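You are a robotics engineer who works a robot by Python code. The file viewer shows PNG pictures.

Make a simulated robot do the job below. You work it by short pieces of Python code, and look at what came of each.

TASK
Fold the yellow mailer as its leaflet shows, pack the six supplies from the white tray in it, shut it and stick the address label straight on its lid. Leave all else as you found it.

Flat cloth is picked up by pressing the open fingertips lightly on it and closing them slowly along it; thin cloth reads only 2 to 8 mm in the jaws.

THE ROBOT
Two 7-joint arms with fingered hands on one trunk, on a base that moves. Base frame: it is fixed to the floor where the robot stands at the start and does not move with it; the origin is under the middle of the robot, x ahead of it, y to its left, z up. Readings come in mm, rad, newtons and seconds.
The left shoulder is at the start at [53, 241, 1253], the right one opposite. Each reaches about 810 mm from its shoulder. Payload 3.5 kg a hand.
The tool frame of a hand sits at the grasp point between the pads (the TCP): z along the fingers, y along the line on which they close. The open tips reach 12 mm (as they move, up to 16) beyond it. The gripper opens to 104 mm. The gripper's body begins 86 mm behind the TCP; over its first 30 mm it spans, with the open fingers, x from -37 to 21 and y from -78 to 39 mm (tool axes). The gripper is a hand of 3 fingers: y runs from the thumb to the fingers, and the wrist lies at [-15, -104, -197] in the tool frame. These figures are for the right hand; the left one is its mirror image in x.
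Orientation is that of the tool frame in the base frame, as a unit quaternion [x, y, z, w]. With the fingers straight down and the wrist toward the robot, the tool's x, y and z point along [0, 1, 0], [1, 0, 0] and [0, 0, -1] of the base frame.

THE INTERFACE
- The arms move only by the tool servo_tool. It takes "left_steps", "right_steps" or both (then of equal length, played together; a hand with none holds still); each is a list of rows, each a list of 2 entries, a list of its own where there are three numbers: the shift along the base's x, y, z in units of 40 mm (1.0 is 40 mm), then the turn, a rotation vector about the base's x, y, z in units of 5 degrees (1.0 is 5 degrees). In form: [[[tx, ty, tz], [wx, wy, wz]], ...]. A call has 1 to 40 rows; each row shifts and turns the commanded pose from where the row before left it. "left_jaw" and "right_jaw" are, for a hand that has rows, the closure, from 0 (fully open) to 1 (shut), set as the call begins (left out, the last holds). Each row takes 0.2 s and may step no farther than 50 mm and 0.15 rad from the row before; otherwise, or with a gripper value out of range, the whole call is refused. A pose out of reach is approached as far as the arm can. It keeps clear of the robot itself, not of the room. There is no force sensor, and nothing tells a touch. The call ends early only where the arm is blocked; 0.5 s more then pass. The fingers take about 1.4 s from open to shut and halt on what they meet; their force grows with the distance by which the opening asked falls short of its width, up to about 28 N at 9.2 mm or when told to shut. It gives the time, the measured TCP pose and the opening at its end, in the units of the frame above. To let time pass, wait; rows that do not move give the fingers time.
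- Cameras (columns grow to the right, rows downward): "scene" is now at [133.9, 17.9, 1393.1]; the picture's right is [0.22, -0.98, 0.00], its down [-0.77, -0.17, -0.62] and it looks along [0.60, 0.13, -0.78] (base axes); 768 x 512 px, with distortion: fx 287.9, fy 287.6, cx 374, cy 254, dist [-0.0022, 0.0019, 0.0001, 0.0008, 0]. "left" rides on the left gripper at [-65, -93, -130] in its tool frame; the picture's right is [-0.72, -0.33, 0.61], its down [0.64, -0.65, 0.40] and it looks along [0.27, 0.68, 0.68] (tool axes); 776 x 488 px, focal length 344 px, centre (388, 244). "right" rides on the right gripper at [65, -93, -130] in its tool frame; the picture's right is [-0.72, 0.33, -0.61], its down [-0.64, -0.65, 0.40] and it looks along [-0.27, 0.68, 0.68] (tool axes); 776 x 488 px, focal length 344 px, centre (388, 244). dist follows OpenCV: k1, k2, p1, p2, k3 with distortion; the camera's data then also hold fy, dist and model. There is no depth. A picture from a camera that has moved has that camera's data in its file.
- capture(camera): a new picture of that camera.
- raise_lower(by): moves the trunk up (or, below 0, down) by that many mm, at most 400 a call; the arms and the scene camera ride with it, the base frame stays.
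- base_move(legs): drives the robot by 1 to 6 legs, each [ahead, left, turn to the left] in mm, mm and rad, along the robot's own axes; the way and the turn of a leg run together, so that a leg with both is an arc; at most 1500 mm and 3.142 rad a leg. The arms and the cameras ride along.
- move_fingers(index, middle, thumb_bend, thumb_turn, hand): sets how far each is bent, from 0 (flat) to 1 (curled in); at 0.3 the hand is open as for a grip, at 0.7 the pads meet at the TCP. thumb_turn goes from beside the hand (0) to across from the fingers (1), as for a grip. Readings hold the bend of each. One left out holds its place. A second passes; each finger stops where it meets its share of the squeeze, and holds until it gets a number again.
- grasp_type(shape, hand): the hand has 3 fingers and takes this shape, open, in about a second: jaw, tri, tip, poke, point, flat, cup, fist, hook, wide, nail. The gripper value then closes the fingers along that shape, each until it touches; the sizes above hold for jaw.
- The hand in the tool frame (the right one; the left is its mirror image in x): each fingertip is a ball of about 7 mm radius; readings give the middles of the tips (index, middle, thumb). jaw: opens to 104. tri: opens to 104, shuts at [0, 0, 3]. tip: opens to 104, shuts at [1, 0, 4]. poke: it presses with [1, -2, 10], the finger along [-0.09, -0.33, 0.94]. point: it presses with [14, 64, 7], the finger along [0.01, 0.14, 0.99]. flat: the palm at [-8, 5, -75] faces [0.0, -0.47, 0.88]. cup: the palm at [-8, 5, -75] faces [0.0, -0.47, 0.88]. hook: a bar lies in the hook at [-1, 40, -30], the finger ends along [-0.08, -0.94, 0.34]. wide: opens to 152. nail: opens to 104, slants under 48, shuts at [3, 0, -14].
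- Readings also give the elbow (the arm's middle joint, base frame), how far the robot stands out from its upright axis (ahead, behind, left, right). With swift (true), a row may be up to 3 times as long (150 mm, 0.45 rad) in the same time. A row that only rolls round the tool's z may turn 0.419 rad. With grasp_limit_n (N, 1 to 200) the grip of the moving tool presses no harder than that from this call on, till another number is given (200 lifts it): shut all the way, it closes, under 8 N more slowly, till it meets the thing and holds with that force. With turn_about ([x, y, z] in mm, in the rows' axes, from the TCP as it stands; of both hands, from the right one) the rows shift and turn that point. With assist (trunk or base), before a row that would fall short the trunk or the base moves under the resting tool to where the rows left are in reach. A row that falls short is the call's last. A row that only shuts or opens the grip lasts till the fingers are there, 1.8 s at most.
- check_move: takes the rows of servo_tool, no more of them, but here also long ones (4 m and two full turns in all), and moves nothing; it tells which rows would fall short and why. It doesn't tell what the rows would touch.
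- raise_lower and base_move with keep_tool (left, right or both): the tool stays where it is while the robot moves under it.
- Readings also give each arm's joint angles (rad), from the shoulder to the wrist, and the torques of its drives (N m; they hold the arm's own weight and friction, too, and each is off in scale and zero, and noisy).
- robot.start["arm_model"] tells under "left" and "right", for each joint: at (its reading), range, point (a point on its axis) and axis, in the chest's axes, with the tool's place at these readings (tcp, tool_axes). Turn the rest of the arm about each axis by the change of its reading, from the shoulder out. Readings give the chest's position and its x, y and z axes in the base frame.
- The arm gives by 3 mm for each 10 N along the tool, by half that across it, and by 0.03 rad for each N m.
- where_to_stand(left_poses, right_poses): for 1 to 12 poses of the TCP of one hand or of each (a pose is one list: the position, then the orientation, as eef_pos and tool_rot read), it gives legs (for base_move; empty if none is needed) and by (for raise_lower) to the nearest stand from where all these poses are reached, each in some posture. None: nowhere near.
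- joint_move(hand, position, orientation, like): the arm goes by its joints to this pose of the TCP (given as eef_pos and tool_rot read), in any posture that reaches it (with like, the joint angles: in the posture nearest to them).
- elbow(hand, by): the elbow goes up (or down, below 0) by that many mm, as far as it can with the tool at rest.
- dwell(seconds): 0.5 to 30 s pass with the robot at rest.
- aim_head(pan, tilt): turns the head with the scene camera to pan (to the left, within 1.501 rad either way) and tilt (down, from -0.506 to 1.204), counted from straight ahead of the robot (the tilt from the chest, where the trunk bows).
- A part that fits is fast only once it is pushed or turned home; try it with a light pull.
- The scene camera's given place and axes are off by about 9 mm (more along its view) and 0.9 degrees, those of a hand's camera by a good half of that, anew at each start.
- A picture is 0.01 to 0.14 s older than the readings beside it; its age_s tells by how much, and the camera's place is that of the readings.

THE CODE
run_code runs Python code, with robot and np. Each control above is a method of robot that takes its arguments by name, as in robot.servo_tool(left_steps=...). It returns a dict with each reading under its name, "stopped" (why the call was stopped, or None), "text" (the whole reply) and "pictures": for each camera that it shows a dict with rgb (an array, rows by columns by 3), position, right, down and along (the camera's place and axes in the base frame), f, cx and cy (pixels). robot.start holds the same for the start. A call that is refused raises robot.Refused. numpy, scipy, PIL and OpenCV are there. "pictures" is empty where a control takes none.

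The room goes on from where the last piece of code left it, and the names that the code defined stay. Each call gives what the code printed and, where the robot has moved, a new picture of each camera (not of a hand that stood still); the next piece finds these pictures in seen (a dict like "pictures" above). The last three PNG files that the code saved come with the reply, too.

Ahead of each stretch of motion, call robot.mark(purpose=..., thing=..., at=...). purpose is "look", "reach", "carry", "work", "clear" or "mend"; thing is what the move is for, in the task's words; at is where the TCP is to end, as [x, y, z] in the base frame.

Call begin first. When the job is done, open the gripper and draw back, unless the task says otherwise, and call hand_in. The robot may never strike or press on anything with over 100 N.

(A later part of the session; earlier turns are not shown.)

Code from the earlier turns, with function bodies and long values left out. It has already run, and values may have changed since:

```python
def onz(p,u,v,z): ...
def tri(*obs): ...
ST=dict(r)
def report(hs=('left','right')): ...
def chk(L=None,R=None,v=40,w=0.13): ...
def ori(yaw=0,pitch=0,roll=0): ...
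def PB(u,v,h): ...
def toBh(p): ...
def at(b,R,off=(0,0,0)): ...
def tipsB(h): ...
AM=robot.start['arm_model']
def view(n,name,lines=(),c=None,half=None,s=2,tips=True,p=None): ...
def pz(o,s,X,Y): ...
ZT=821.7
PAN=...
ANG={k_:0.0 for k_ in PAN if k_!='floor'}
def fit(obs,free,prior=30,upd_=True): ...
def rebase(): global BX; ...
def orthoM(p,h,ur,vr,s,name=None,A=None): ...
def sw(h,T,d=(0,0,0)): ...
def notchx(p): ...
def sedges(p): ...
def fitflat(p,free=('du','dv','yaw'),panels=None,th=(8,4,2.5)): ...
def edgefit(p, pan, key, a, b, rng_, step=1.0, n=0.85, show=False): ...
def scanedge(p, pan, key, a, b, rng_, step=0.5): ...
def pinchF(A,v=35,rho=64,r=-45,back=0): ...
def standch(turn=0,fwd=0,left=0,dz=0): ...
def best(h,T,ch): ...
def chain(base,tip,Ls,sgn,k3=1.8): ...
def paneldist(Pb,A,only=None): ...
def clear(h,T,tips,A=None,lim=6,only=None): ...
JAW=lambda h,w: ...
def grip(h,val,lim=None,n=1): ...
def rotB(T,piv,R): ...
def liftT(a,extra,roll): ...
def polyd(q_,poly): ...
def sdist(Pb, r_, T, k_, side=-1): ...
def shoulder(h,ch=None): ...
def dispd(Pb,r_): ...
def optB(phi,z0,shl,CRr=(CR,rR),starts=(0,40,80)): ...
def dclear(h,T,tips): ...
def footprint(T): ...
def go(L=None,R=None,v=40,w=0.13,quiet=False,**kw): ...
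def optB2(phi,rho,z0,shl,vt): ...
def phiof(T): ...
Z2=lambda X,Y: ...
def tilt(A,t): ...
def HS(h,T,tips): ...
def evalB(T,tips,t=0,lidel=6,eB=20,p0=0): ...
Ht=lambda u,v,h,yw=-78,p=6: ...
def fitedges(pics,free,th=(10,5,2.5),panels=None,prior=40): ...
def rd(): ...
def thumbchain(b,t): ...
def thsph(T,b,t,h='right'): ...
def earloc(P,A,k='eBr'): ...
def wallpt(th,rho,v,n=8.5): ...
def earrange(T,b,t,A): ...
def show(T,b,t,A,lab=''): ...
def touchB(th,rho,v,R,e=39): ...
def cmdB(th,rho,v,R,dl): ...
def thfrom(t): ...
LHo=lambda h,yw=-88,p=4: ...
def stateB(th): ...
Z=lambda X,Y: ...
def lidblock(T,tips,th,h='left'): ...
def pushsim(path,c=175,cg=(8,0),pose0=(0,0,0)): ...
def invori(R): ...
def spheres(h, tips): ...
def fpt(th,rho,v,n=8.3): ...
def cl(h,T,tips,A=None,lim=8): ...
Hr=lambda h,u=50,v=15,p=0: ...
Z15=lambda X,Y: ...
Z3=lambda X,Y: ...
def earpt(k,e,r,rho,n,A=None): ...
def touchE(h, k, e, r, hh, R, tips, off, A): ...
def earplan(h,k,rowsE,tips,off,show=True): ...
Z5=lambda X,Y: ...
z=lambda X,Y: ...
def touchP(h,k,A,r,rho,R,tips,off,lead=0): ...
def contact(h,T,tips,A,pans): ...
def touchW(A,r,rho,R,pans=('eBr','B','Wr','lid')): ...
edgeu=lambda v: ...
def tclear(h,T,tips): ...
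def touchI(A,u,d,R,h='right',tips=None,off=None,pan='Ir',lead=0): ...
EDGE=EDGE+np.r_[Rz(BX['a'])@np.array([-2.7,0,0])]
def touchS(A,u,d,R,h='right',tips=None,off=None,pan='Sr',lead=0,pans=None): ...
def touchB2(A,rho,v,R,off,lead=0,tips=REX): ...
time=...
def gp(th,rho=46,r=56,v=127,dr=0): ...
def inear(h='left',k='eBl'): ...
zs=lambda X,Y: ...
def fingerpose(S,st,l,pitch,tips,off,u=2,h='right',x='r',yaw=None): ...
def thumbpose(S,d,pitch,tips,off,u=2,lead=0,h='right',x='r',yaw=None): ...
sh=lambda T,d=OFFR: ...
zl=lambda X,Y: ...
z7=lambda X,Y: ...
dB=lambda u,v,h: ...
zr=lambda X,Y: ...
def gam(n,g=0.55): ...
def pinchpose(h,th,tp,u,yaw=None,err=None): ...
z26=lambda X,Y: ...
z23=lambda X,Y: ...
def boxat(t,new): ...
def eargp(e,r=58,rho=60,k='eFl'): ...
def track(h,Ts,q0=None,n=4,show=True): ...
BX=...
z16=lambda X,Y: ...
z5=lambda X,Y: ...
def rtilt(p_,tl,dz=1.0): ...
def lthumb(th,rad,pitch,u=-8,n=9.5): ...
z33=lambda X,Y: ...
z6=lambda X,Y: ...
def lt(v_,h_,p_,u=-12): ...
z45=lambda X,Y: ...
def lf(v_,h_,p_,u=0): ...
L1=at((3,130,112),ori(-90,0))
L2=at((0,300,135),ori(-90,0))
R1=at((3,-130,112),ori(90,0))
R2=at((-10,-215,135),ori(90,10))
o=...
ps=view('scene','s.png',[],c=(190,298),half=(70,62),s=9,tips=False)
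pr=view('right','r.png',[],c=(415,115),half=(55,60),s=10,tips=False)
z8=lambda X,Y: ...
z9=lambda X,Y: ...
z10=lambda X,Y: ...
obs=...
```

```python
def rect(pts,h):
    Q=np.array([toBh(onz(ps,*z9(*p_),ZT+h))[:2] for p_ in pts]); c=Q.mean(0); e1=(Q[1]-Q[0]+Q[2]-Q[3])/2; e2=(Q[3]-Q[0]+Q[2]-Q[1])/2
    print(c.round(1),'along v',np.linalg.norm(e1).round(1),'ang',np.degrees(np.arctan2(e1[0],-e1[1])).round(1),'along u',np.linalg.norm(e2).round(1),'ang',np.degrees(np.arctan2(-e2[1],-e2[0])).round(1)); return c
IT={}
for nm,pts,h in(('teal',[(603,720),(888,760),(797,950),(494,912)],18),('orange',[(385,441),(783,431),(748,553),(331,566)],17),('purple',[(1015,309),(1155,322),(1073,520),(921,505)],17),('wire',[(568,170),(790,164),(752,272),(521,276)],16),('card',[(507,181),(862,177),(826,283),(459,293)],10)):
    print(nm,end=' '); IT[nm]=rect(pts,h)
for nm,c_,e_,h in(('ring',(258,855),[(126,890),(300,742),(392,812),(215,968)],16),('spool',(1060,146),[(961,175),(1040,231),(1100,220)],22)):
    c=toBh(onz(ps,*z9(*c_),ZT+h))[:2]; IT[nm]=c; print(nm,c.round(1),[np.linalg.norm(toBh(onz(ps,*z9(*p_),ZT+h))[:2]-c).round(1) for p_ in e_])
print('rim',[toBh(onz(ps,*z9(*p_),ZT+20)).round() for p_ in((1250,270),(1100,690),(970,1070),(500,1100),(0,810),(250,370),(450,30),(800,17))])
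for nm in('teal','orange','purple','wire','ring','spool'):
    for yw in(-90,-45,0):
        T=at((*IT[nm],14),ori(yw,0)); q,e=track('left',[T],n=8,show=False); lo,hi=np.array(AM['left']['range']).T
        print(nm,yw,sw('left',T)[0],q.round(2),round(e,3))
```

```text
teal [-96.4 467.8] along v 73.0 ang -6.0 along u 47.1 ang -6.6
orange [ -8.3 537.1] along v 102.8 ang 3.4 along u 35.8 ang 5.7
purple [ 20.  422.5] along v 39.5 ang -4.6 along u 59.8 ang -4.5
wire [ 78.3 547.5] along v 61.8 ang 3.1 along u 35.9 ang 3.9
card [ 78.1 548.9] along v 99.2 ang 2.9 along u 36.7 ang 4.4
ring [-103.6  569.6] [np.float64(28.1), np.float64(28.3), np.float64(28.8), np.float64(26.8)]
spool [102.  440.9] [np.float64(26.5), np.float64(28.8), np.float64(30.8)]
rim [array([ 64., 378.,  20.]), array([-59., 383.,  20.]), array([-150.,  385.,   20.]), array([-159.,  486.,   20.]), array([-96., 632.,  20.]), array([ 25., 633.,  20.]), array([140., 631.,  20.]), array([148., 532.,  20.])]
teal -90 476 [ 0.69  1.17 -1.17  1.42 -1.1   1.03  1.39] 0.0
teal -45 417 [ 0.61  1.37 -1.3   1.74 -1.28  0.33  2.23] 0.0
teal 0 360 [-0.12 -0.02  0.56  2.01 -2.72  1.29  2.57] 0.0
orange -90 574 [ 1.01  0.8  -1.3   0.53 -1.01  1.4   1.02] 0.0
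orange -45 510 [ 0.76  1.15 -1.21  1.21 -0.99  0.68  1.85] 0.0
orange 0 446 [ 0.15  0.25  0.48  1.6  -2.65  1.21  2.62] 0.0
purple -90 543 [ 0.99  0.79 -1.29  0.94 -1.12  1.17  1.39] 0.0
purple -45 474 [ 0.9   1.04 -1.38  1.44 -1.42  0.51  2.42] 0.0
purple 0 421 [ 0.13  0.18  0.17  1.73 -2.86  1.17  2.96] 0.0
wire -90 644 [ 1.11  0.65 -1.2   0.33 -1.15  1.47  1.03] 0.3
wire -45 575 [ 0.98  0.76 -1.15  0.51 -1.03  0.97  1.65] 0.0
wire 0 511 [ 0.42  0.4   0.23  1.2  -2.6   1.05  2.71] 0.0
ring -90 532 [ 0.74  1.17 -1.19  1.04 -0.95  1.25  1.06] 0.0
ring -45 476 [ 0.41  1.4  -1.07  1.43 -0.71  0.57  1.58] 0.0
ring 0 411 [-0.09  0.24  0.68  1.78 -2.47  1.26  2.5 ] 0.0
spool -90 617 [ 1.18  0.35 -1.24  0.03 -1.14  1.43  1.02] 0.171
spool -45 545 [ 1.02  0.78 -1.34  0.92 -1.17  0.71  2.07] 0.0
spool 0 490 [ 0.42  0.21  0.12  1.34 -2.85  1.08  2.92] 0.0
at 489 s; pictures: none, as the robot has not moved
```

```python
print(IT); print(ANG); print(BX, ZT)
report()
```

```text
{'teal': array([-96.38, 467.85]), 'orange': array([ -8.29, 537.14]), 'purple': array([ 20.  , 422.45]), 'wire': array([ 78.34, 547.52]), 'card': array([ 78.09, 548.85]), 'ring': array([-103.58,  569.64]), 'spool': array([102.03, 440.91])}
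{'F': 88.72808830487271, 'B': 84.60583142760969, 'lid': -0.9801671958618636, 'tuck': 0.9241946928638868, 'eFl': 90, 'eFr': 90, 'eBl': 90, 'eBr': 90, 'Sl': 90, 'Sr': 90, 'stl': 88, 'str': 88, 'Il': 92, 'Ir': 92, 'Wl': -2, 'Wr': 2, 'du': 0.0, 'dv': 0.0, 'dh': 1.0, 'yaw': 0.0, 'tp': 0.0, 'tr': 0.0}
{'o': array([489.11, 207.95,   0.  ]), 'a': -19.59491023126764} 821.7
left [589.9 495.5 958. ] err [-0.6  2.   1.3] rot err [ 0.1 -0.4  0.1] w 33.8 q [0.668, 0.646, -0.517, 1.625, -1.735, 1.553, 2.075]
right [404.7  13.6 958.7] err [-1.7  1.2  2. ] rot err [-0.2 -0.3  0.1] w 33.8 q [0.578, 1.021, -0.571, 1.525, 1.897, -1.356, -1.393]
at 489 s; pictures: none, as the robot has not moved
```

```python
ps=view('scene','s.png',s=2); pl=view('left','l.png',s=2); pr=view('right','r.png',s=1)
print(PAN)
```

```text
{'floor': [(-85, -131), (-85, 131), (85, 131), (85, -131)], 'F': [(-85, -128), (-168, -128), (-168, -10.7), (-160, -8), (-157, 0), (-160, 8), (-168, 10.7), (-168, 128), (-85, 128)], 'B': [(85, -128), (168, -128), (168, 128), (85, 128)], 'lid': [(168, -120), (332, -120), (332, 120), (168, 120)], 'tuck': [(332, -115), (390, -115), (403, -109), (409, -96), (409, 96), (403, 109), (390, 115), (332, 115)], 'eFl': [(-87.5, 128), (-165.5, 128), (-162, 184), (-149, 208), (-91, 208), (-87.5, 204)], 'eFr': [(-87.5, -128), (-165.5, -128), (-162, -184), (-149, -208), (-91, -208), (-87.5, -204)], 'eBl': [(87.5, 128), (165.5, 128), (162, 184), (149, 208), (91, 208), (87.5, 204)], 'eBr': [(87.5, -128), (165.5, -128), (162, -184), (149, -208), (91, -208), (87.5, -204)], 'Sl': [(-86, 131), (-86, 215), (86, 215), (86, 131)], 'Sr': [(-86, -131), (-86, -215), (86, -215), (86, -131)], 'stl': [(-82.5, 215), (-82.5, 222), (82.5, 222), (82.5, 215)], 'str': [(-82.5, -215), (-82.5, -222), (82.5, -222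), (82.5, -215)], 'Il': [(-82.5, 222), (-79, 302), (-60, 302), (-60, 305), (-30, 305), (-30, 302), (30, 302), (30, 305), (60, 305), (60, 302), (79, 302), (82.5, 222)], 'Ir': [(-82.5, -222), (-79, -302), (-60, -302), (-60, -305), (-30, -305), (-30, -302), (30, -302), (30, -305), (60, -305), (60, -302), (79, -302), (82.5, -222)], 'Wl': [(169.5, 120), (172, 135), (181, 151), (196, 167), (216, 181), (240, 193.5), (300, 193.5), (326, 120)], 'Wr': [(169.5, -120), (172, -135), (181, -151), (196, -167), (216, -181), (240, -193.5), (300, -193.5), (326, -120)]}
at 489 s; pictures: s.png, l.png, r.png
```

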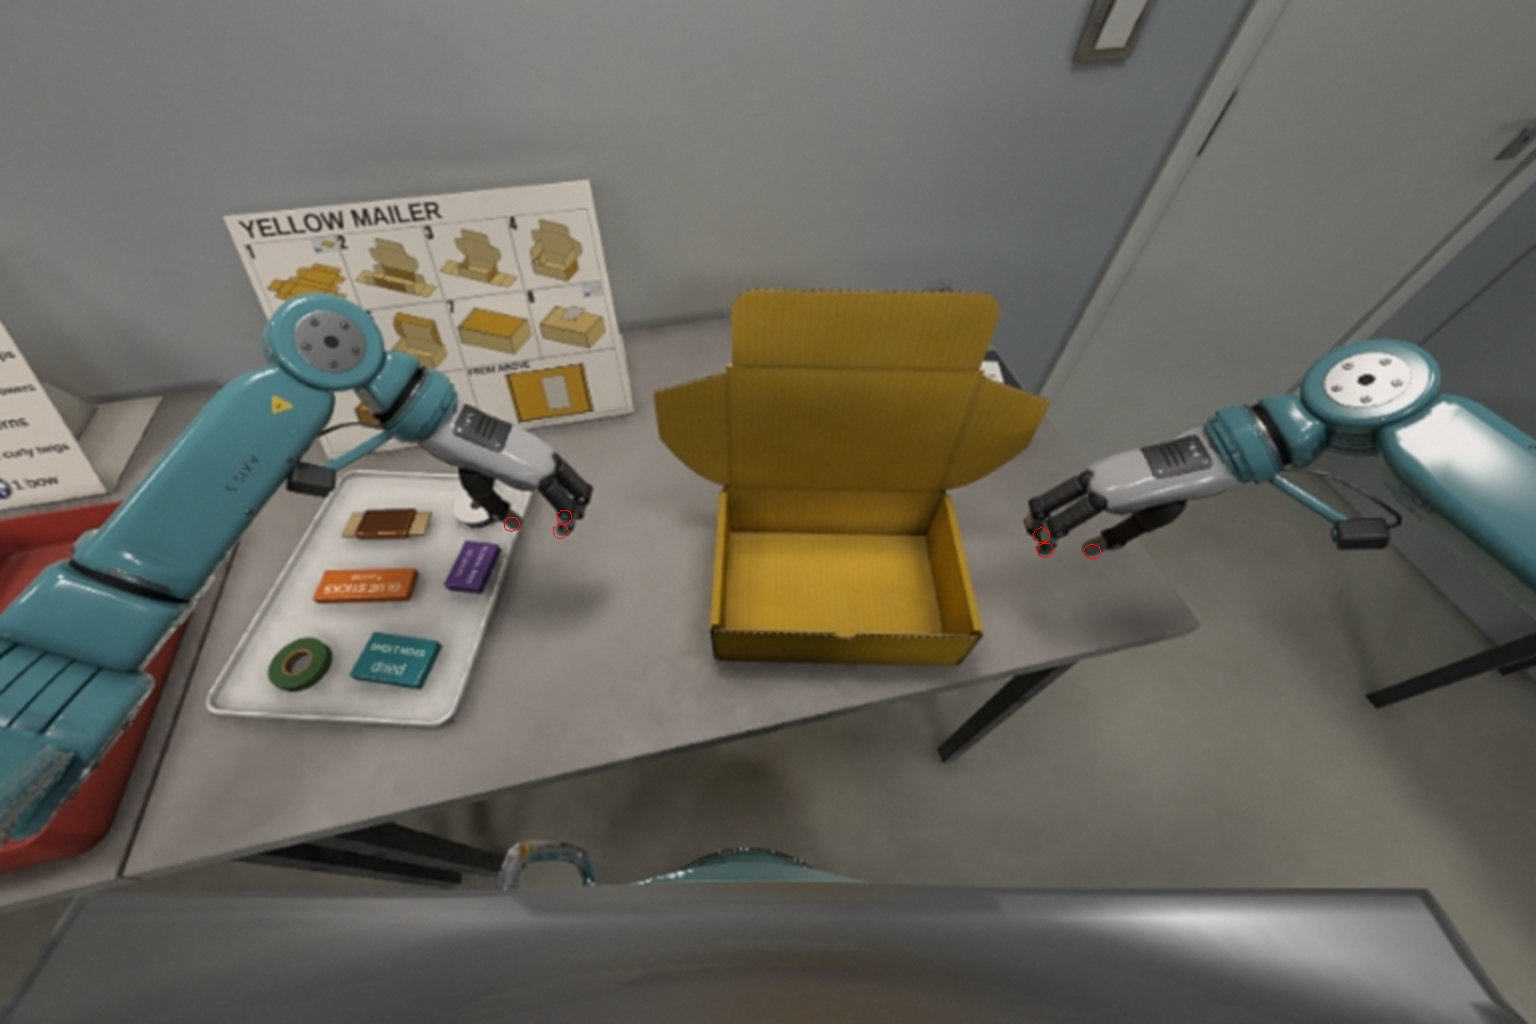

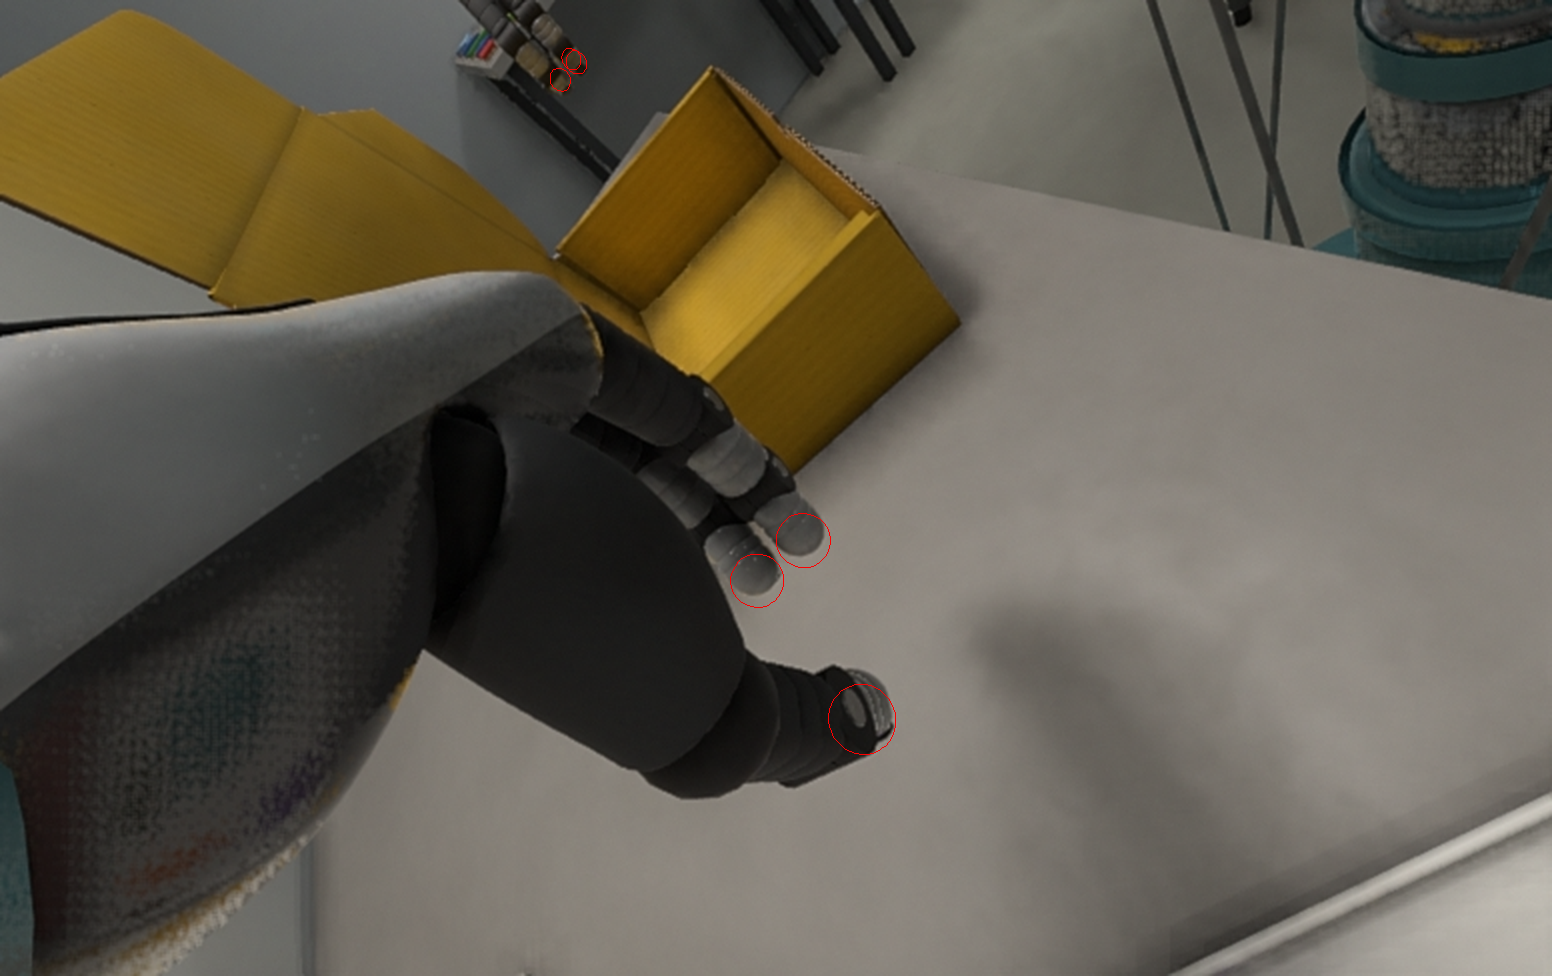

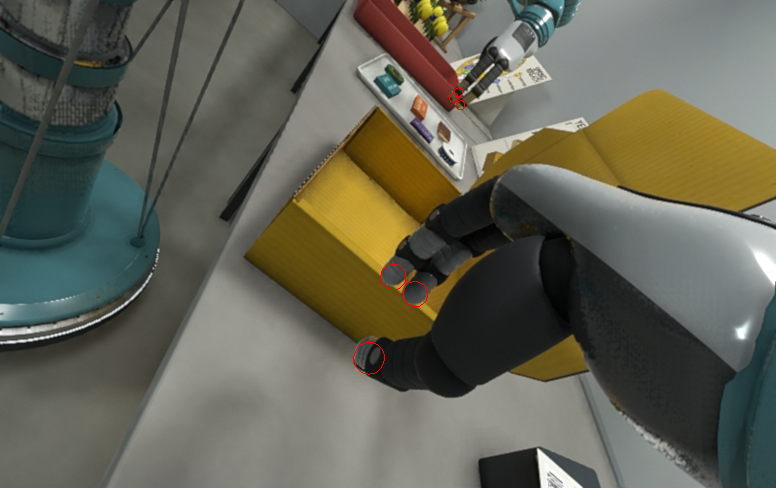

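```python
print([k for k in ST.keys()]); print(ST['left_fingertips'] if 'left_fingertips' in ST else '')
PL={'purple':((42,-66),39.5),'teal':((-27,-63),47),'ring':((-28,9),56),'spool':((36,9),57),'orange':((8,78),36),'wire':((8,78),36)}
for k,((u,v),w) in PL.items():
    for yaw in (-90,):
        T=at((u,v,14 if k!='wire' else 27),ori(yaw,0))
        print(k,yaw,cl('left',T,JAW('left',w+8),lim=15)); 
        track('left',[at((u,v,130),ori(yaw,0)),T])
```

```text
['stopped', 'text', 'time_s', 'left_eef_pos', 'left_tool_rot', 'left_width', 'left_shape', 'left_bend', 'left_fingertips', 'left_joint angles', 'left_joint torques', 'left_elbow', 'right_eef_pos', 'right_tool_rot', 'right_width', 'right_shape', 'right_bend', 'right_fingertips', 'right_joint angles', 'right_joint torques', 'right_elbow', 'trunk travel left (down, up)', 'robot x, y, heading', 'stands out', 'chest position', 'chest axes', 'head pan, tilt', 'pictures', "left joints allow a turn about the tool's z of", "right joints allow a turn about the tool's z of", 'left hand out of reach, approached as far as the arm can', 'right hand out of reach, approached as far as the arm can', 'stopped in row 6 (right hand)']
[[-6.0, 24.1, 4.2], [11.0, 24.1, 4.5], [-0.5, -25.0, 2.3]]
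purple -90 {'floor': ('idx3', 0.0), 'lid': ('wrist', 3.1), 'eBr': ('mid1', -2.5), 'Sr': ('mid1', 0.5), 'str': ('mid1', 5.3), 'Ir': ('mid1', -6.4)}
   [ 42. -66. 130.] [ 1.3  -0.2  -1.48  0.78 -1.47  0.94  2.35] e 0.0 margin 0.2 elbow [-124.  247.  372.]
   [ 42. -66.  14.] [ 1.1  -0.4  -1.38  0.05 -1.35  0.87  1.77] e 0.162 margin 0.0 elbow [-166.  190.  333.]
teal -90 {'floor': ('idx3', 0.0), 'eFr': ('mid1', -1.4), 'Sr': ('mid1', 1.5), 'str': ('mid1', 7.8), 'Ir': ('mid1', -5.4)}
   [-27. -63. 130.] [ 1.07 -0.06 -1.26  1.27 -1.95  1.09  2.69] e 0.0 margin 0.32 elbow [-142.  289.  313.]
   [-27. -63.  14.] [ 0.98 -0.14 -1.44  0.92 -1.81  0.81  2.42] e 0.0 margin 0.26 elbow [-163.  264.  289.]
ring -90 {'floor': ('idx3', 0.0)}
   [-28.   9. 130.] [ 0.99  0.15 -1.17  1.5  -1.96  1.18  2.66] e 0.0 margin 0.34 elbow [-154.  353.  293.]
   [-28.   9.  14.] [ 0.88  0.09 -1.29  1.2  -1.93  0.93  2.42] e 0.0 margin 0.5 elbow [-176.  335.  263.]
spool -90 {'floor': ('idx3', 0.0), 'lid': ('wrist', 9.1), 'Wl': ('wrist', 9.4)}
   [ 36.   9. 130.] [ 1.26  0.09 -1.44  1.15 -1.56  0.97  2.45] e 0.0 margin 0.49 elbow [-118.  334.  358.]
   [36.  9. 14.] [ 1.08 -0.06 -1.47  0.75 -1.48  0.84  2.1 ] e 0.0 margin 0.34 elbow [-144.  288.  310.]
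orange -90 {'floor': ('idx3', 0.0), 'eFl': ('th1', 3.0), 'eBl': ('th1', -5.1), 'Sl': ('th1', -2.6), 'stl': ('th1', -6.9), 'Il': ('th1', -9.6)}
   [  8.  78. 130.] [ 1.18  0.35 -1.36  1.47 -1.65  1.02  2.52] e 0.0 margin 0.49 elbow [-138.  411.  340.]
   [ 8. 78. 14.] [ 1.    0.24 -1.4   1.17 -1.65  0.87  2.24] e 0.0 margin 0.64 elbow [-159.  379.  291.]
wire -90 {'floor': ('idx3', 13.0), 'eFl': ('th2', 5.6), 'eBl': ('th2', -2.3), 'Sl': ('th1', -2.6), 'stl': ('th1', -8.8), 'Il': ('th1', -9.6)}
   [  8.  78. 130.] [ 1.18  0.35 -1.36  1.47 -1.65  1.02  2.52] e 0.0 margin 0.49 elbow [-138.  411.  340.]
   [ 8. 78. 27.] [ 1.01  0.26 -1.39  1.22 -1.66  0.89  2.28] e 0.0 margin 0.66 elbow [-157.  384.  295.]
at 489 s; pictures: none, as the robot has not moved
```

```python
def rect(c,lu,lv,ang,h):
    a=np.radians(ang); Rm=np.array([[np.cos(a),-np.sin(a)],[np.sin(a),np.cos(a)]])
    return [PB(*(np.array(c)+Rm@np.array(x)),h) for x in [(-lu/2,-lv/2),(-lu/2,lv/2),(lu/2,lv/2),(lu/2,-lv/2),(-lu/2,-lv/2)]]
def circ(c,d,h): return [PB(c[0]+d/2*np.cos(t),c[1]+d/2*np.sin(t),h) for t in np.linspace(0,2*np.pi,25)]
OUT={'teal':rect(IT['teal'],47,73,-6,18),'orange':rect(IT['orange'],36,103,4,17),'purple':rect(IT['purple'],60,39.5,-4.5,17),'wire':rect(IT['wire'],36,62,3,16),'ring':circ(IT['ring'],56,16),'spool':circ(IT['spool'],57,22)}
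view('scene','s.png',c=(190,298),half=(95,70),s=8,p=ps,tips=False)
view('right','r.png',c=(415,115),half=(70,70),s=8,p=pr,tips=False)
```

```text
at 489 s; pictures: s.png, r.png
```

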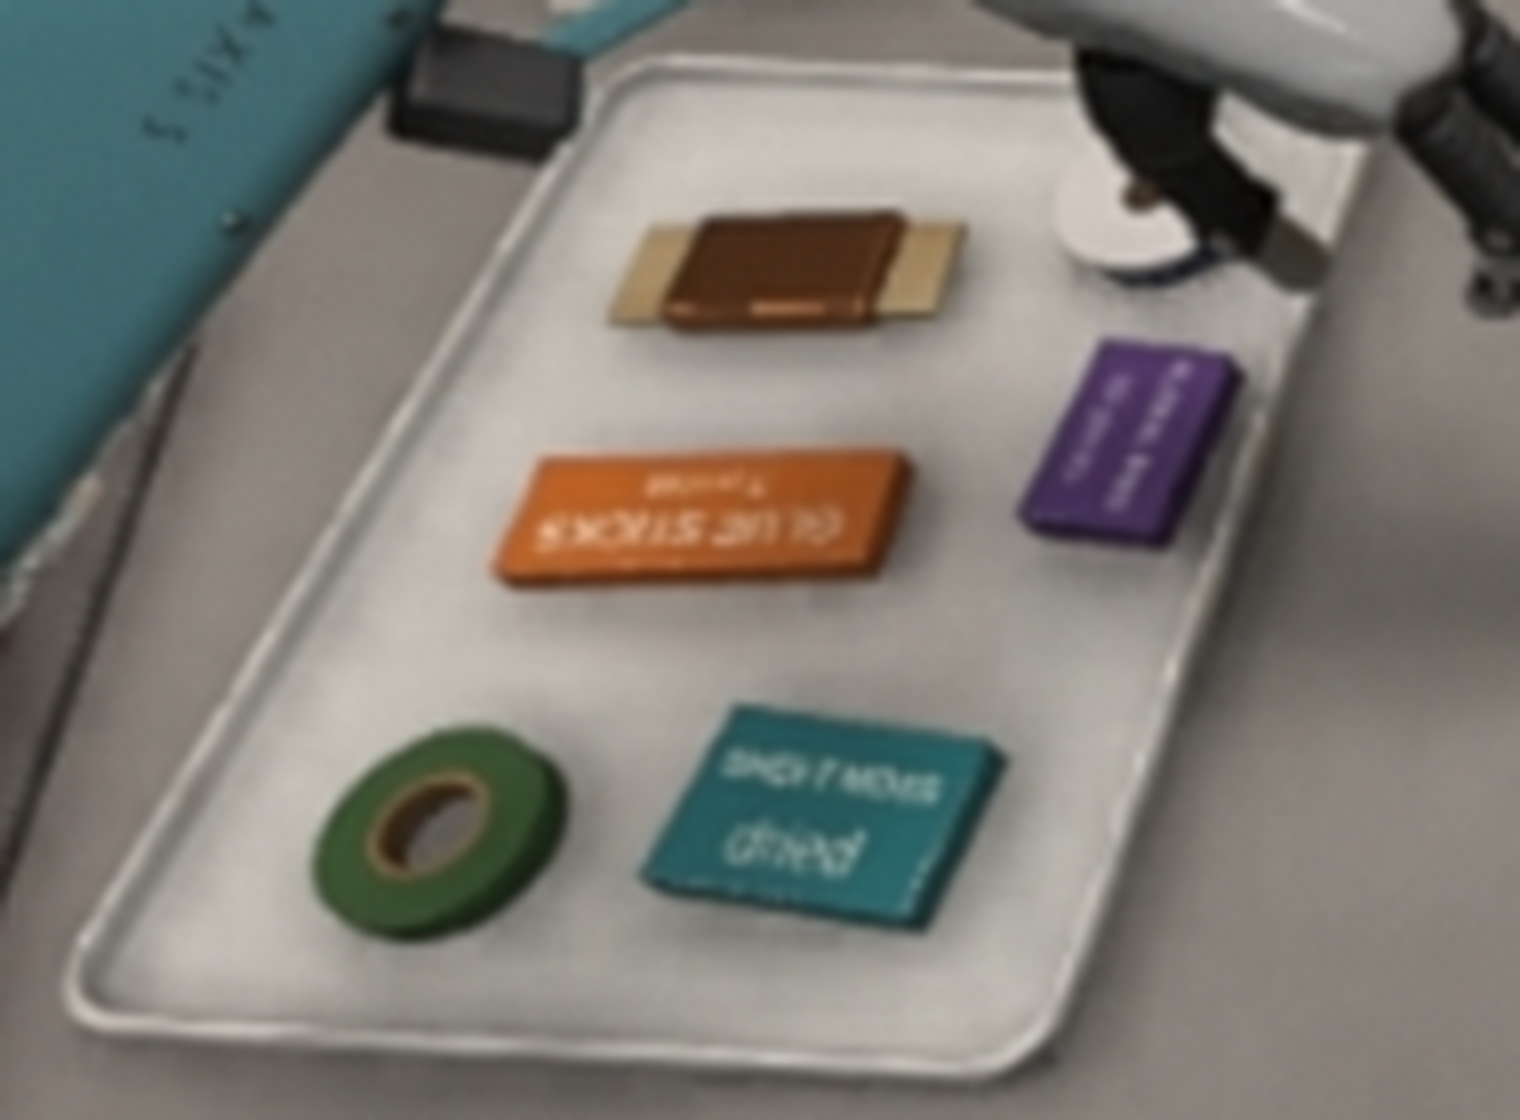

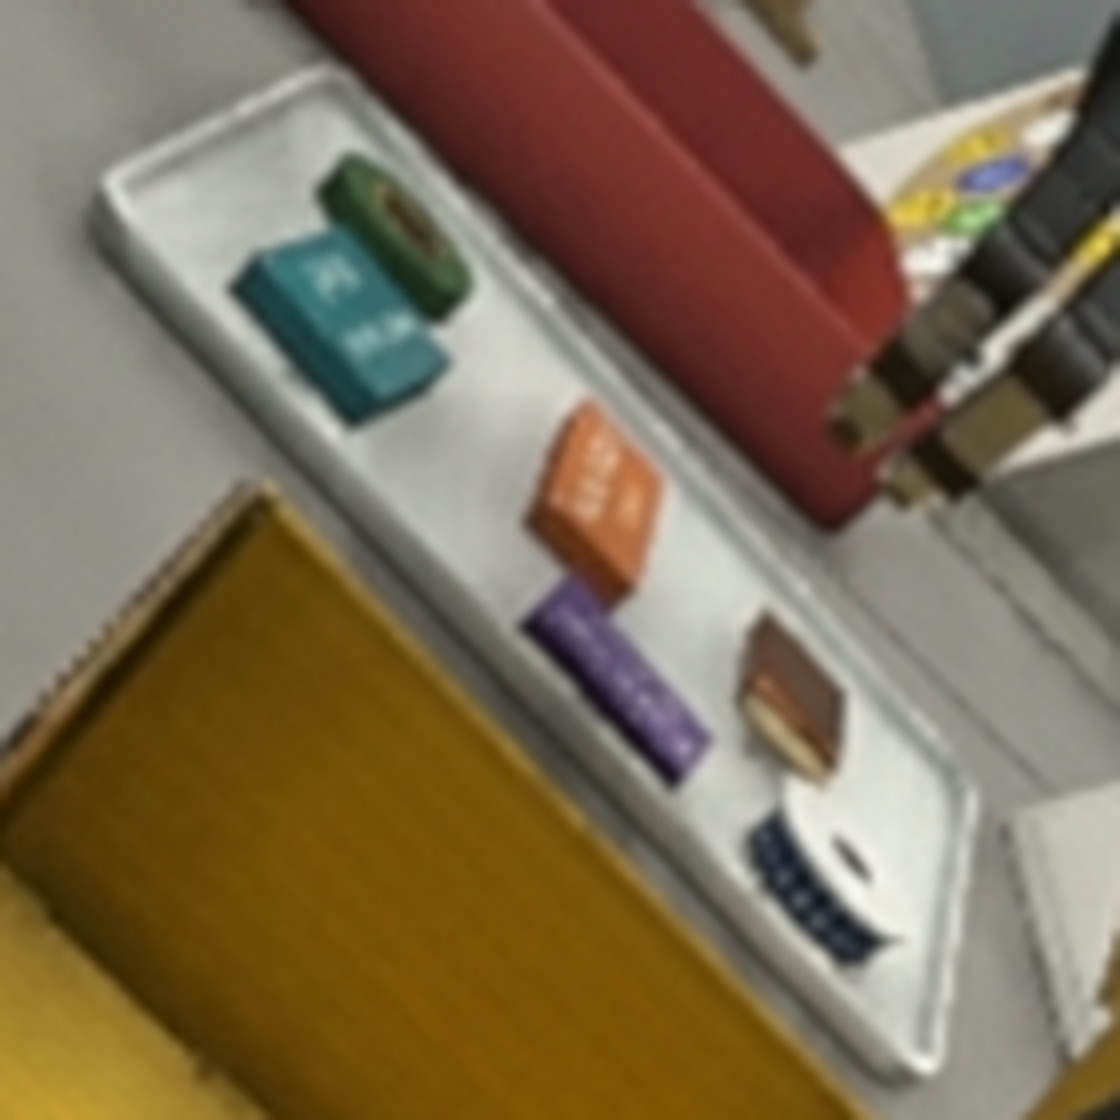

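```python
PK={'purple':(-94.5,8,39.5,(40,46,14),-90),'teal':(-6,0,47,(-28,46,14),-90),'orange':(4,0,36,(5,-40,14),-90),'wire':(3,0,36,(5,-40,27),-90),'ring':(-60,0,56,(-28,46,27),-90),'spool':(-45,5,57,(38,46,27),-80)}
q=None
for k,(yaw,roll,w,pl_,py) in PK.items():
    print('==',k); u,v=IT[k]
    Ts=[at((u,v,70),ori(yaw,0,roll)),at((u,v,15.5),ori(yaw,0,roll)),at((u,v-30,110),ori(yaw,0,roll)),at((pl_[0]-10,pl_[1]+60,135),ori(py,0,roll)),at(pl_,ori(py,0,roll)),at((pl_[0]-10,pl_[1]+20,130),ori(py,0,roll))]
    q,e=track('left',Ts,q0=q)
    print(cl('left',Ts[4],JAW('left',w+12),lim=15),cl('left',Ts[3],JAW('left',w+12),lim=15))
```

```text
== purple
   [ 20. 422.  70.] [ 0.98  0.96 -1.2   1.26 -1.18  1.14  1.43] e 0.0 margin 0.87 elbow [-248.  563.  355.]
   [ 20. 422.  16.] [ 0.92  0.86 -1.23  1.08 -1.14  1.09  1.29] e 0.0 margin 0.92 elbow [-237.  543.  331.]
   [ 20. 392. 110.] [ 1.08  1.   -1.27  1.42 -1.19  1.11  1.59] e 0.0 margin 0.9 elbow [-246.  571.  375.]
   [ 30. 106. 135.] [ 1.16  0.43 -1.33  1.55 -1.74  0.97  2.48] e 0.0 margin 0.52 elbow [-148.  436.  341.]
   [40. 46. 14.] [ 0.99  0.13 -1.37  1.07 -1.77  0.79  2.22] e 0.0 margin 0.54 elbow [-156.  347.  289.]
   [ 30.  66. 130.] [ 1.06  0.29 -1.2   1.48 -1.89  1.07  2.49] e 0.0 margin 0.51 elbow [-149.  395.  313.]
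{'floor': ('idx3', -0.8), 'table': ('idx3', 1.9)} {}
== teal
   [-96. 468.  70.] [-0.1   0.1   0.55  2.14 -2.61  1.48  2.63] e 0.0 margin 0.25 elbow [-429.  370.  168.]
   [-96. 468.  16.] [-0.14  0.06  0.53  1.99 -2.62  1.3   2.53] e 0.0 margin 0.24 elbow [-438.  357.  168.]
   [-96. 438. 110.] [-0.07  0.07  0.49  2.3  -2.68  1.62  2.73] e 0.0 margin 0.19 elbow [-418.  362.  166.]
   [-38. 106. 135.] [ 0.83  0.38 -0.95  1.74 -1.94  1.33  2.56] e 0.0 margin 0.45 elbow [-193.  423.  268.]
   [-28.  46.  14.] [ 0.84  0.2  -1.23  1.3  -1.93  0.97  2.39] e 0.0 margin 0.6 elbow [-186.  366.  257.]
   [-38.  66. 130.] [ 0.9   0.3  -1.06  1.67 -1.96  1.25  2.62] e 0.0 margin 0.38 elbow [-176.  399.  276.]
{'floor': ('idx3', 0.0)} {}
== orange
   [ -8. 537.  70.] [ 0.19  0.23  0.52  1.77 -2.73  1.4   2.73] e 0.0 margin 0.13 elbow [-343.  410.  181.]
   [ -8. 537.  16.] [ 0.17  0.19  0.52  1.62 -2.73  1.22  2.65] e 0.0 margin 0.13 elbow [-350.  399.  177.]
   [ -8. 507. 110.] [ 0.22  0.19  0.48  1.93 -2.79  1.54  2.81] e 0.0 margin 0.08 elbow [-334.  399.  180.]
   [ -5.  20. 135.] [ 0.99  0.13 -1.1   1.42 -1.94  1.22  2.57] e 0.0 margin 0.43 elbow [-152.  349.  294.]
   [  5. -40.  14.] [ 1.04 -0.14 -1.47  0.79 -1.62  0.81  2.25] e 0.0 margin 0.26 elbow [-153.  264.  303.]
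   [ -5. -20. 130.] [ 1.16  0.07 -1.35  1.3  -1.78  1.03  2.63] e 0.0 margin 0.37 elbow [-129.  327.  332.]
{'floor': ('idx3', 0.0)} {}
== wire
   [ 78. 548.  70.] [ 0.44  0.37  0.3   1.39 -2.7   1.24  2.8 ] e 0.0 margin 0.16 elbow [-279.  447.  217.]
   [ 78. 548.  16.] [ 0.42  0.36  0.28  1.23 -2.68  1.07  2.75] e 0.0 margin 0.18 elbow [-282.  443.  213.]
   [ 78. 518. 110.] [ 0.45  0.31  0.3   1.56 -2.78  1.39  2.87] e 0.0 margin 0.08 elbow [-272.  432.  213.]
   [ -5.  20. 135.] [ 1.    0.14 -1.1   1.42 -1.93  1.22  2.57] e 0.0 margin 0.43 elbow [-152.  350.  295.]
   [  5. -40.  27.] [ 1.06 -0.12 -1.46  0.85 -1.65  0.83  2.31] e 0.0 margin 0.29 elbow [-149.  271.  307.]
   [ -5. -20. 130.] [ 1.16  0.07 -1.35  1.3  -1.79  1.03  2.63] e 0.0 margin 0.37 elbow [-129.  327.  331.]
{'floor': ('idx3', 13.0)} {}
== ring
   [-104.  570.   70.] [ 0.3   1.44 -0.78  1.45 -0.86  0.87  1.55] e 0.0 margin 1.06 elbow [-376.  624.  415.]
   [-104.  570.   16.] [ 0.38  1.31 -0.9   1.3  -0.86  0.85  1.45] e 0.0 margin 1.16 elbow [-362.  614.  377.]
   [-104.  540.  110.] [ 0.42  1.56 -0.88  1.66 -0.87  0.8   1.7 ] e 0.0 margin 0.85 elbow [-384.  629.  449.]
   [-38. 106. 135.] [ 0.93  0.44 -1.09  1.74 -1.86  1.21  2.6 ] e 0.0 margin 0.4 elbow [-180.  439.  292.]
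   [-28.  46.  27.] [ 0.84  0.21 -1.21  1.34 -1.95  1.    2.42] e 0.0 margin 0.58 elbow [-185.  369.  258.]
   [-38.  66. 130.] [ 0.89  0.3  -1.06  1.67 -1.96  1.25  2.62] e 0.0 margin 0.38 elbow [-176.  399.  276.]
{'floor': ('idx3', 13.0)} {}
== spool
   [102. 441.  70.] [ 0.75  0.8  -0.72  1.23 -1.78  0.94  2.35] e 0.0 margin 0.65 elbow [-250.  535.  306.]
   [102. 441.  16.] [ 0.89  0.8  -1.13  1.05 -1.47  0.68  2.21] e 0.0 margin 0.79 elbow [-231.  531.  320.]
   [102. 411. 110.] [ 1.07  0.95 -1.24  1.39 -1.62  0.77  2.59] e 0.0 margin 0.41 elbow [-235.  561.  368.]
   [ 28. 106. 135.] [ 0.86  0.32 -0.91  1.6  -2.08  1.26  2.59] e 0.0 margin 0.41 elbow [-182.  406.  273.]
   [38. 46. 27.] [ 0.87  0.13 -1.14  1.17 -2.07  0.92  2.47] e 0.0 margin 0.53 elbow [-176.  347.  264.]
   [ 28.  66. 130.] [ 0.88  0.21 -0.94  1.53 -2.14  1.24  2.63] e 0.0 margin 0.37 elbow [-174.  374.  271.]
{'floor': ('idx3', 12.5)} {}
at 489 s; pictures: none, as the robot has not moved
```

```python
jv=lambda w:float(np.clip(1-w/104,0,1))
Rp=ori(-94.5,0,5)
robot.mark(purpose='reach',thing='purple box of floral pins',at=[float(x) for x in PB(20,422.5,15.5)])
L=[at((15,400,90),Rp),at((20,423,50),Rp)]
chk(L=L); go(L=L,v=[40,25],left_jaw=jv(54)); time.sleep(0.5)
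pl=view('left','l.png',lines=[OUT['purple'],OUT['orange'],OUT['spool'],OUT['teal']],s=2); print(tipsB('left'),ST['left_fingertips'])
```

```text
every row is in reach
left fingertips at the last pose, as now bent (base frame): [[634.0, 580.0, 868.0], [650.0, 573.0, 869.0], [660.0, 622.0, 870.0]]
left [649.6 599.4 872.6] err [-0.2 -0.3  0.9] rot err [ 0.3 -0.3  0.2] w 52.2 q [0.651, 0.702, -0.492, 1.155, -1.67, 1.484, 1.457]
[[ 11.7 389.2  46.4]
 [ 28.6 387.6  48.5]
 [ 22.5 456.8  48.3]] [[-6.0, 34.0, 3.7], [11.1, 34.3, 3.2], [-0.2, -34.3, 2.8]]
at 490 s; pictures: scene, left, l.png
```

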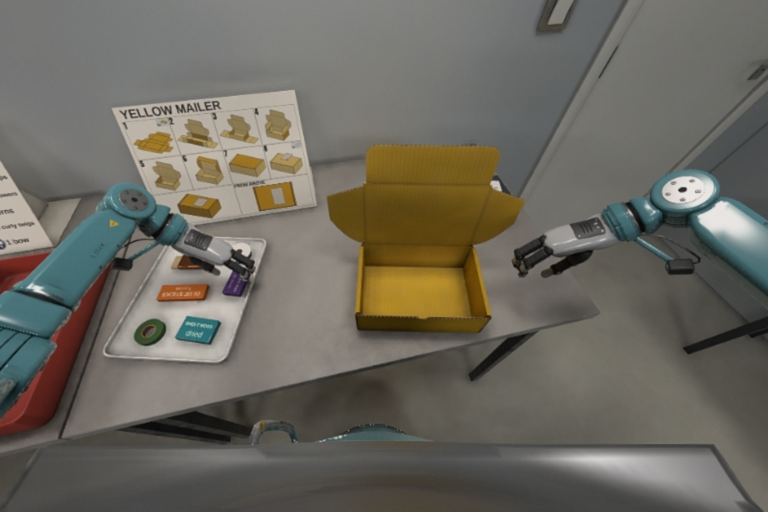

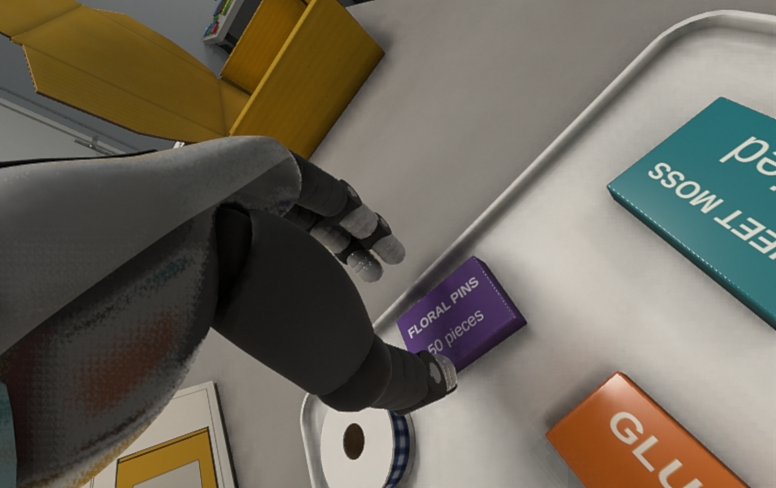

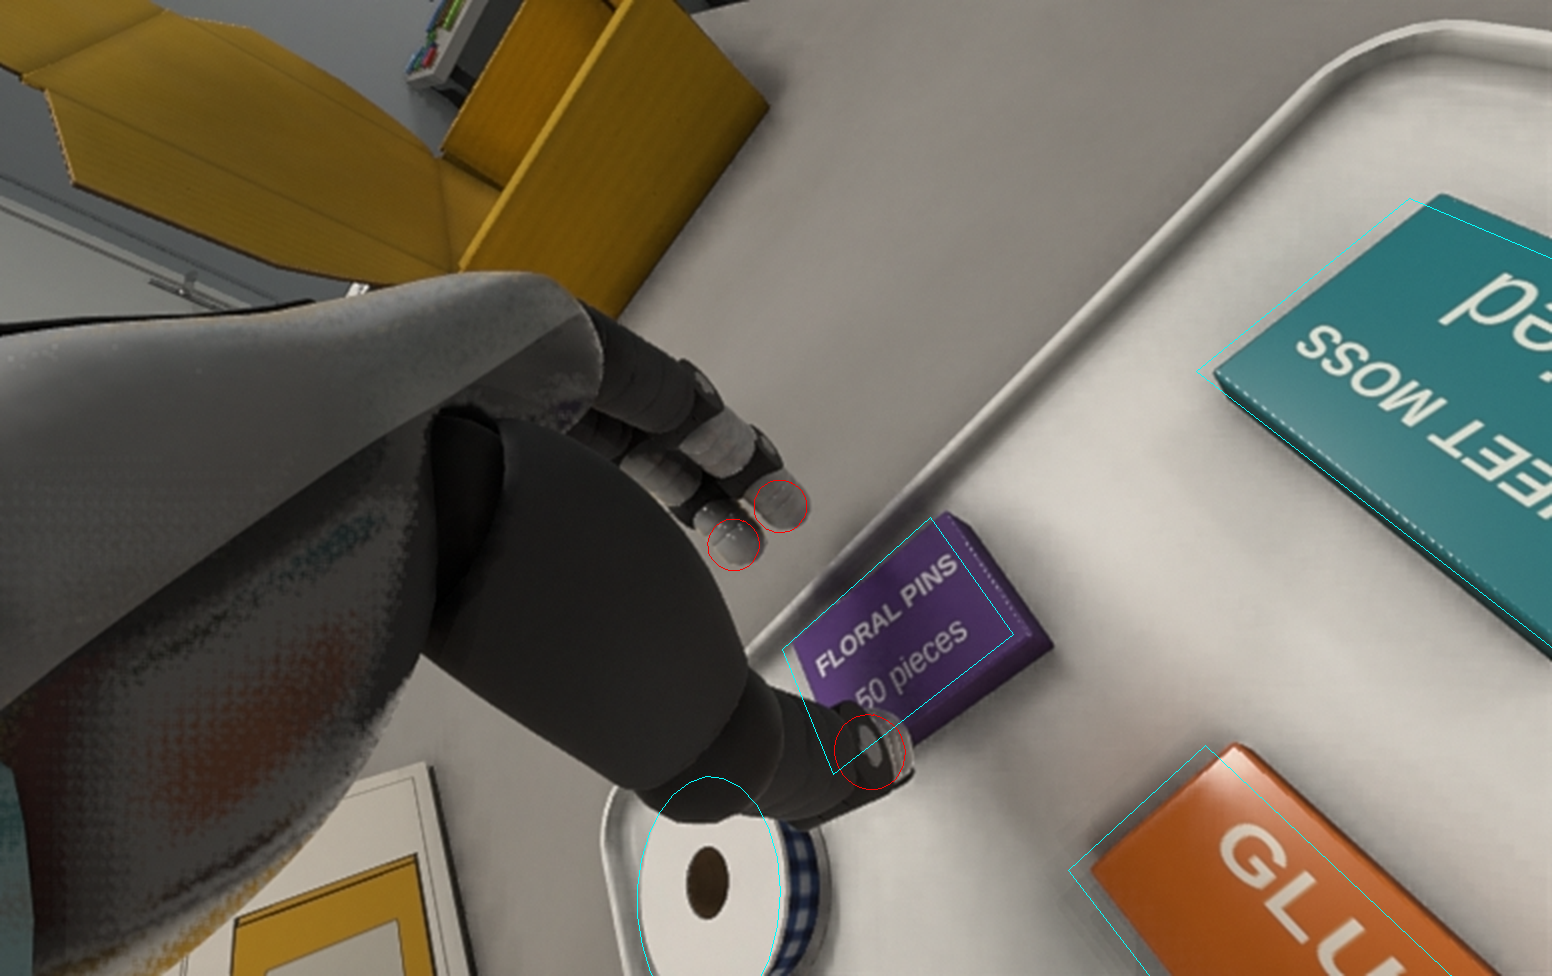

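```python
l2=lambda X,Y:pz((0,0),2,X,Y); s8=lambda X,Y:pz((95,228),8,X,Y)
for n,a,b in [('purple FR',(948,512),(1152,522)),('purple FL',(1030,638),(1020,512)),('purple BR',(793,645),(1230,352)),('teal FR',(1445,194),(912,908)),('teal BR',(1214,372),(990,740)),('orange FR',(1238,744),(862,562)),('orange BR',(1092,870),(905,450))]:
    print(n,[toBh(onz(pl,*l2(*a),ZT+h)).round(1) for h in (14,18)], toBh(onz(ps,*s8(*b),ZT+17)).round(1))
print('purple FL bottom',toBh(onz(pl,*l2(1054,648),ZT+3)).round(1))
print('spool hole',[toBh(onz(pl,*l2(707,882),ZT+h)).round(1) for h in (18,22)])
for X in [(900,492),(1100,305),(1300,95),(760,632)]: print('rim',toBh(onz(pl,*l2(*X),ZT+20)).round(1))
view('left','l.png',c=(460,310),half=(90,70),s=8,p=pl)
```

```text
purple FR [array([-15.3, 405.8,  14. ]), array([-16. , 408.6,  18. ])] [-10.1 405.7  17. ]
purple FL [array([-10.1, 446.4,  14. ]), array([-10.9, 448.1,  18. ])] [ -7.9 444.5  17. ]
purple BR [array([ 46.1, 399.7,  14. ]), array([ 43.9, 402.6,  18. ])] [ 47.7 399.6  17. ]
teal FR [array([-128.5,  436.2,   14. ]), array([-126.2,  438.2,   18. ])] [-122.8  433.8   17. ]
teal BR [array([-79.5, 429.8,  14. ]), array([-78.6, 432. ,  18. ])] [-76.8 429.4  17. ]
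orange FR [array([-26.7, 486.8,  14. ]), array([-27.1, 487.5,  18. ])] [-24.9 483.8  17. ]
orange BR [array([ 10.2, 488.7,  14. ]), array([  8.9, 489.4,  18. ])] [ 11.5 484.9  17. ]
purple FL bottom [-10.8 447.2   3. ]
spool hole [array([103.6, 438.2,  18. ]), array([ 99.8, 440.2,  22. ])]
rim [-10.  393.9  20. ]
rim [-78.2 399.1  20. ]
rim [-136.9  398.8   20. ]
rim [ 50.9 391.9  20. ]
at 490 s; pictures: l.png
```

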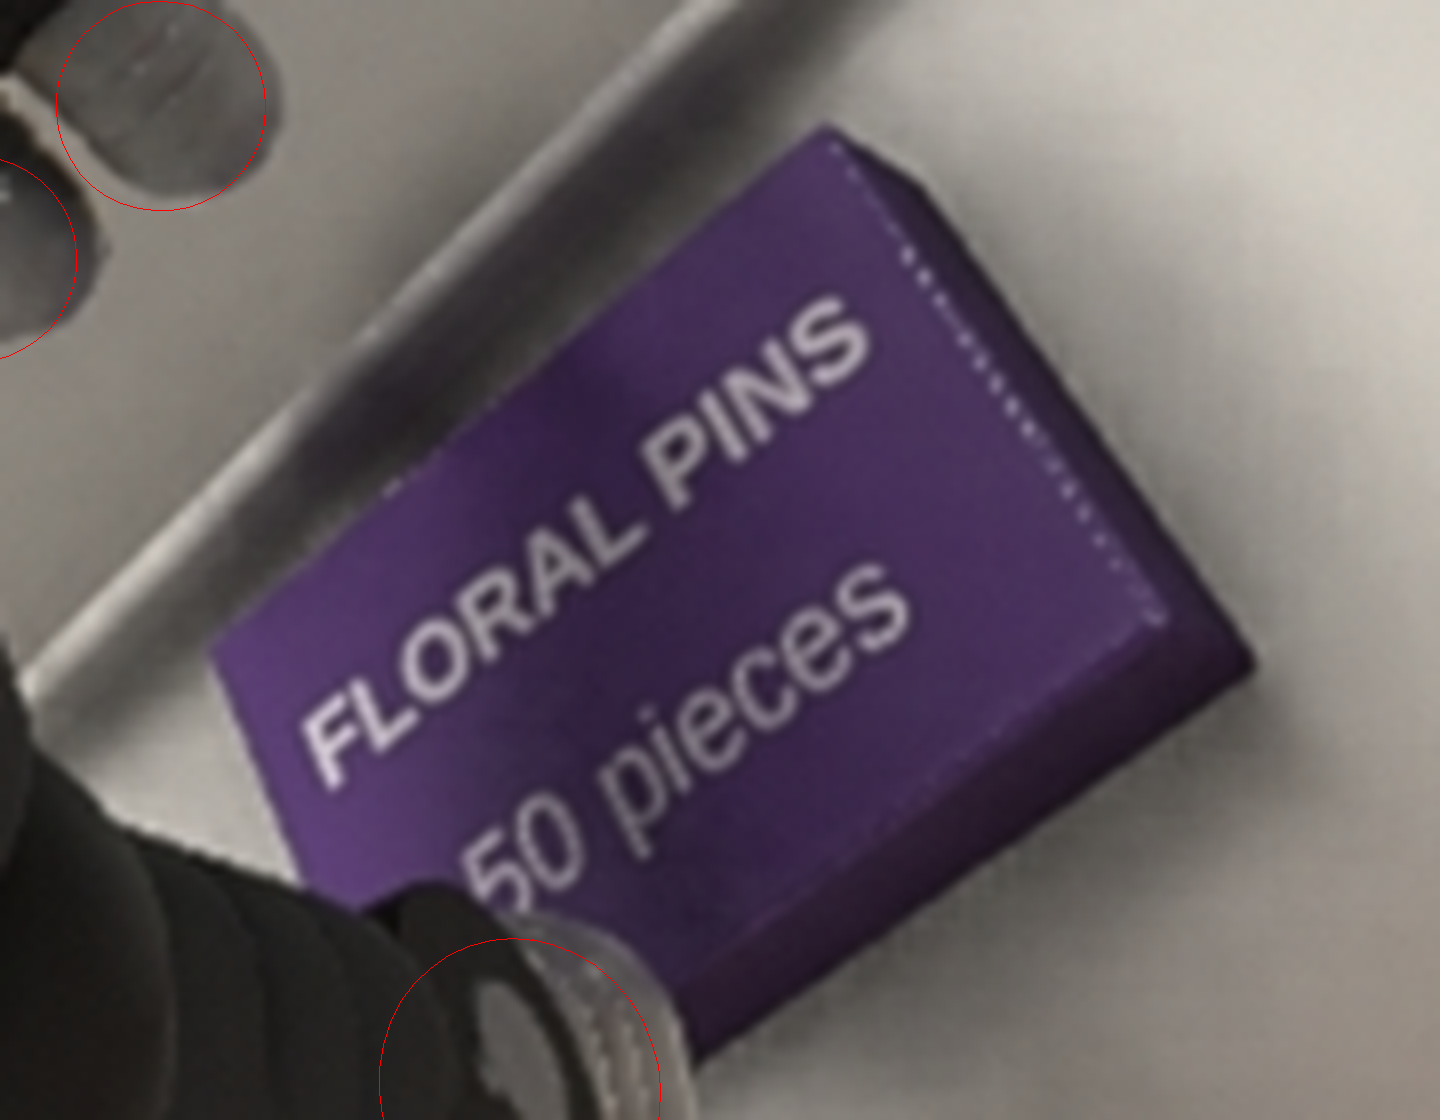

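```python
r8=lambda X,Y:pz((345,45),8,X,Y); l8=lambda X,Y:pz((370,240),8,X,Y)
for h in (10,14,18):
    print('h',h)
    print(' scene',[toBh(onz(ps,*s8(*X),ZT+h)).round(1)[:2] for X in [(1272,420),(1205,580),(1125,800)]])
    print(' left ',[toBh(onz(pl,*l8(*X),ZT+h)).round(1)[:2] for X in [(30,680),(370,335),(700,10)]])
    print(' right',[toBh(onz(pr,*r8(*X),ZT+h)).round(1)[:2] for X in [(200,290),(500,610),(800,950)]])
print([toBh(p['position']).round() for p in (ps,pl,pr)])
for h in (14,16,18): print(h,[toBh(onz(pl,*l8(*X),ZT+h)).round(1)[:2] for X in [(828,125),(1165,620),(208,650)]])
for h in (0,2,4): print(h,[toBh(onz(pl,*l8(*X),ZT+h)).round(1)[:2] for X in [(918,185),(1258,663)]])
```

```text
h 10
 scene [array([ 28.5, 384. ]), array([-24.5, 388.8]), array([-89.9, 391.4])]
 left  [array([ 64.3, 385. ]), array([ 22.7, 386. ]), array([-13.1, 387.5])]
 right [array([-131.5,  400.2]), array([-23.3, 398.5]), array([ 95.6, 385.3])]
h 14
 scene [array([ 26.2, 382. ]), array([-26.4, 386.8]), array([-91.4, 389.4])]
 left  [array([ 61.7, 388.3]), array([ 21.1, 389.2]), array([-13.9, 390.6])]
 right [array([-130.7,  388. ]), array([-24.4, 386.4]), array([ 92.5, 373.4])]
h 18
 scene [array([ 23.9, 380. ]), array([-28.4, 384.7]), array([-92.9, 387.4])]
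 left  [array([ 59. , 391.5]), array([ 19.5, 392.4]), array([-14.6, 393.8])]
 right [array([-130. ,  375.8]), array([-25.4, 374.2]), array([ 89.5, 361.5])]
[array([-317.,   89.,  602.]), array([-41., 515., 169.]), array([ -87., -328.,  249.])]
14 [array([-15.2, 405.4]), array([-10.8, 446.1]), array([ 46.1, 398.8])]
16 [array([-15.6, 406.8]), array([-11.2, 446.9]), array([ 44.9, 400.2])]
18 [array([-15.9, 408.2]), array([-11.6, 447.8]), array([ 43.8, 401.7])]
0 [array([-14.8, 404.6]), array([-10.7, 445.7])]
2 [array([-15.1, 405.9]), array([-11. , 446.5])]
4 [array([-15.5, 407.2]), array([-11.4, 447.3])]
at 490 s; pictures: none, as the robot has not moved
```

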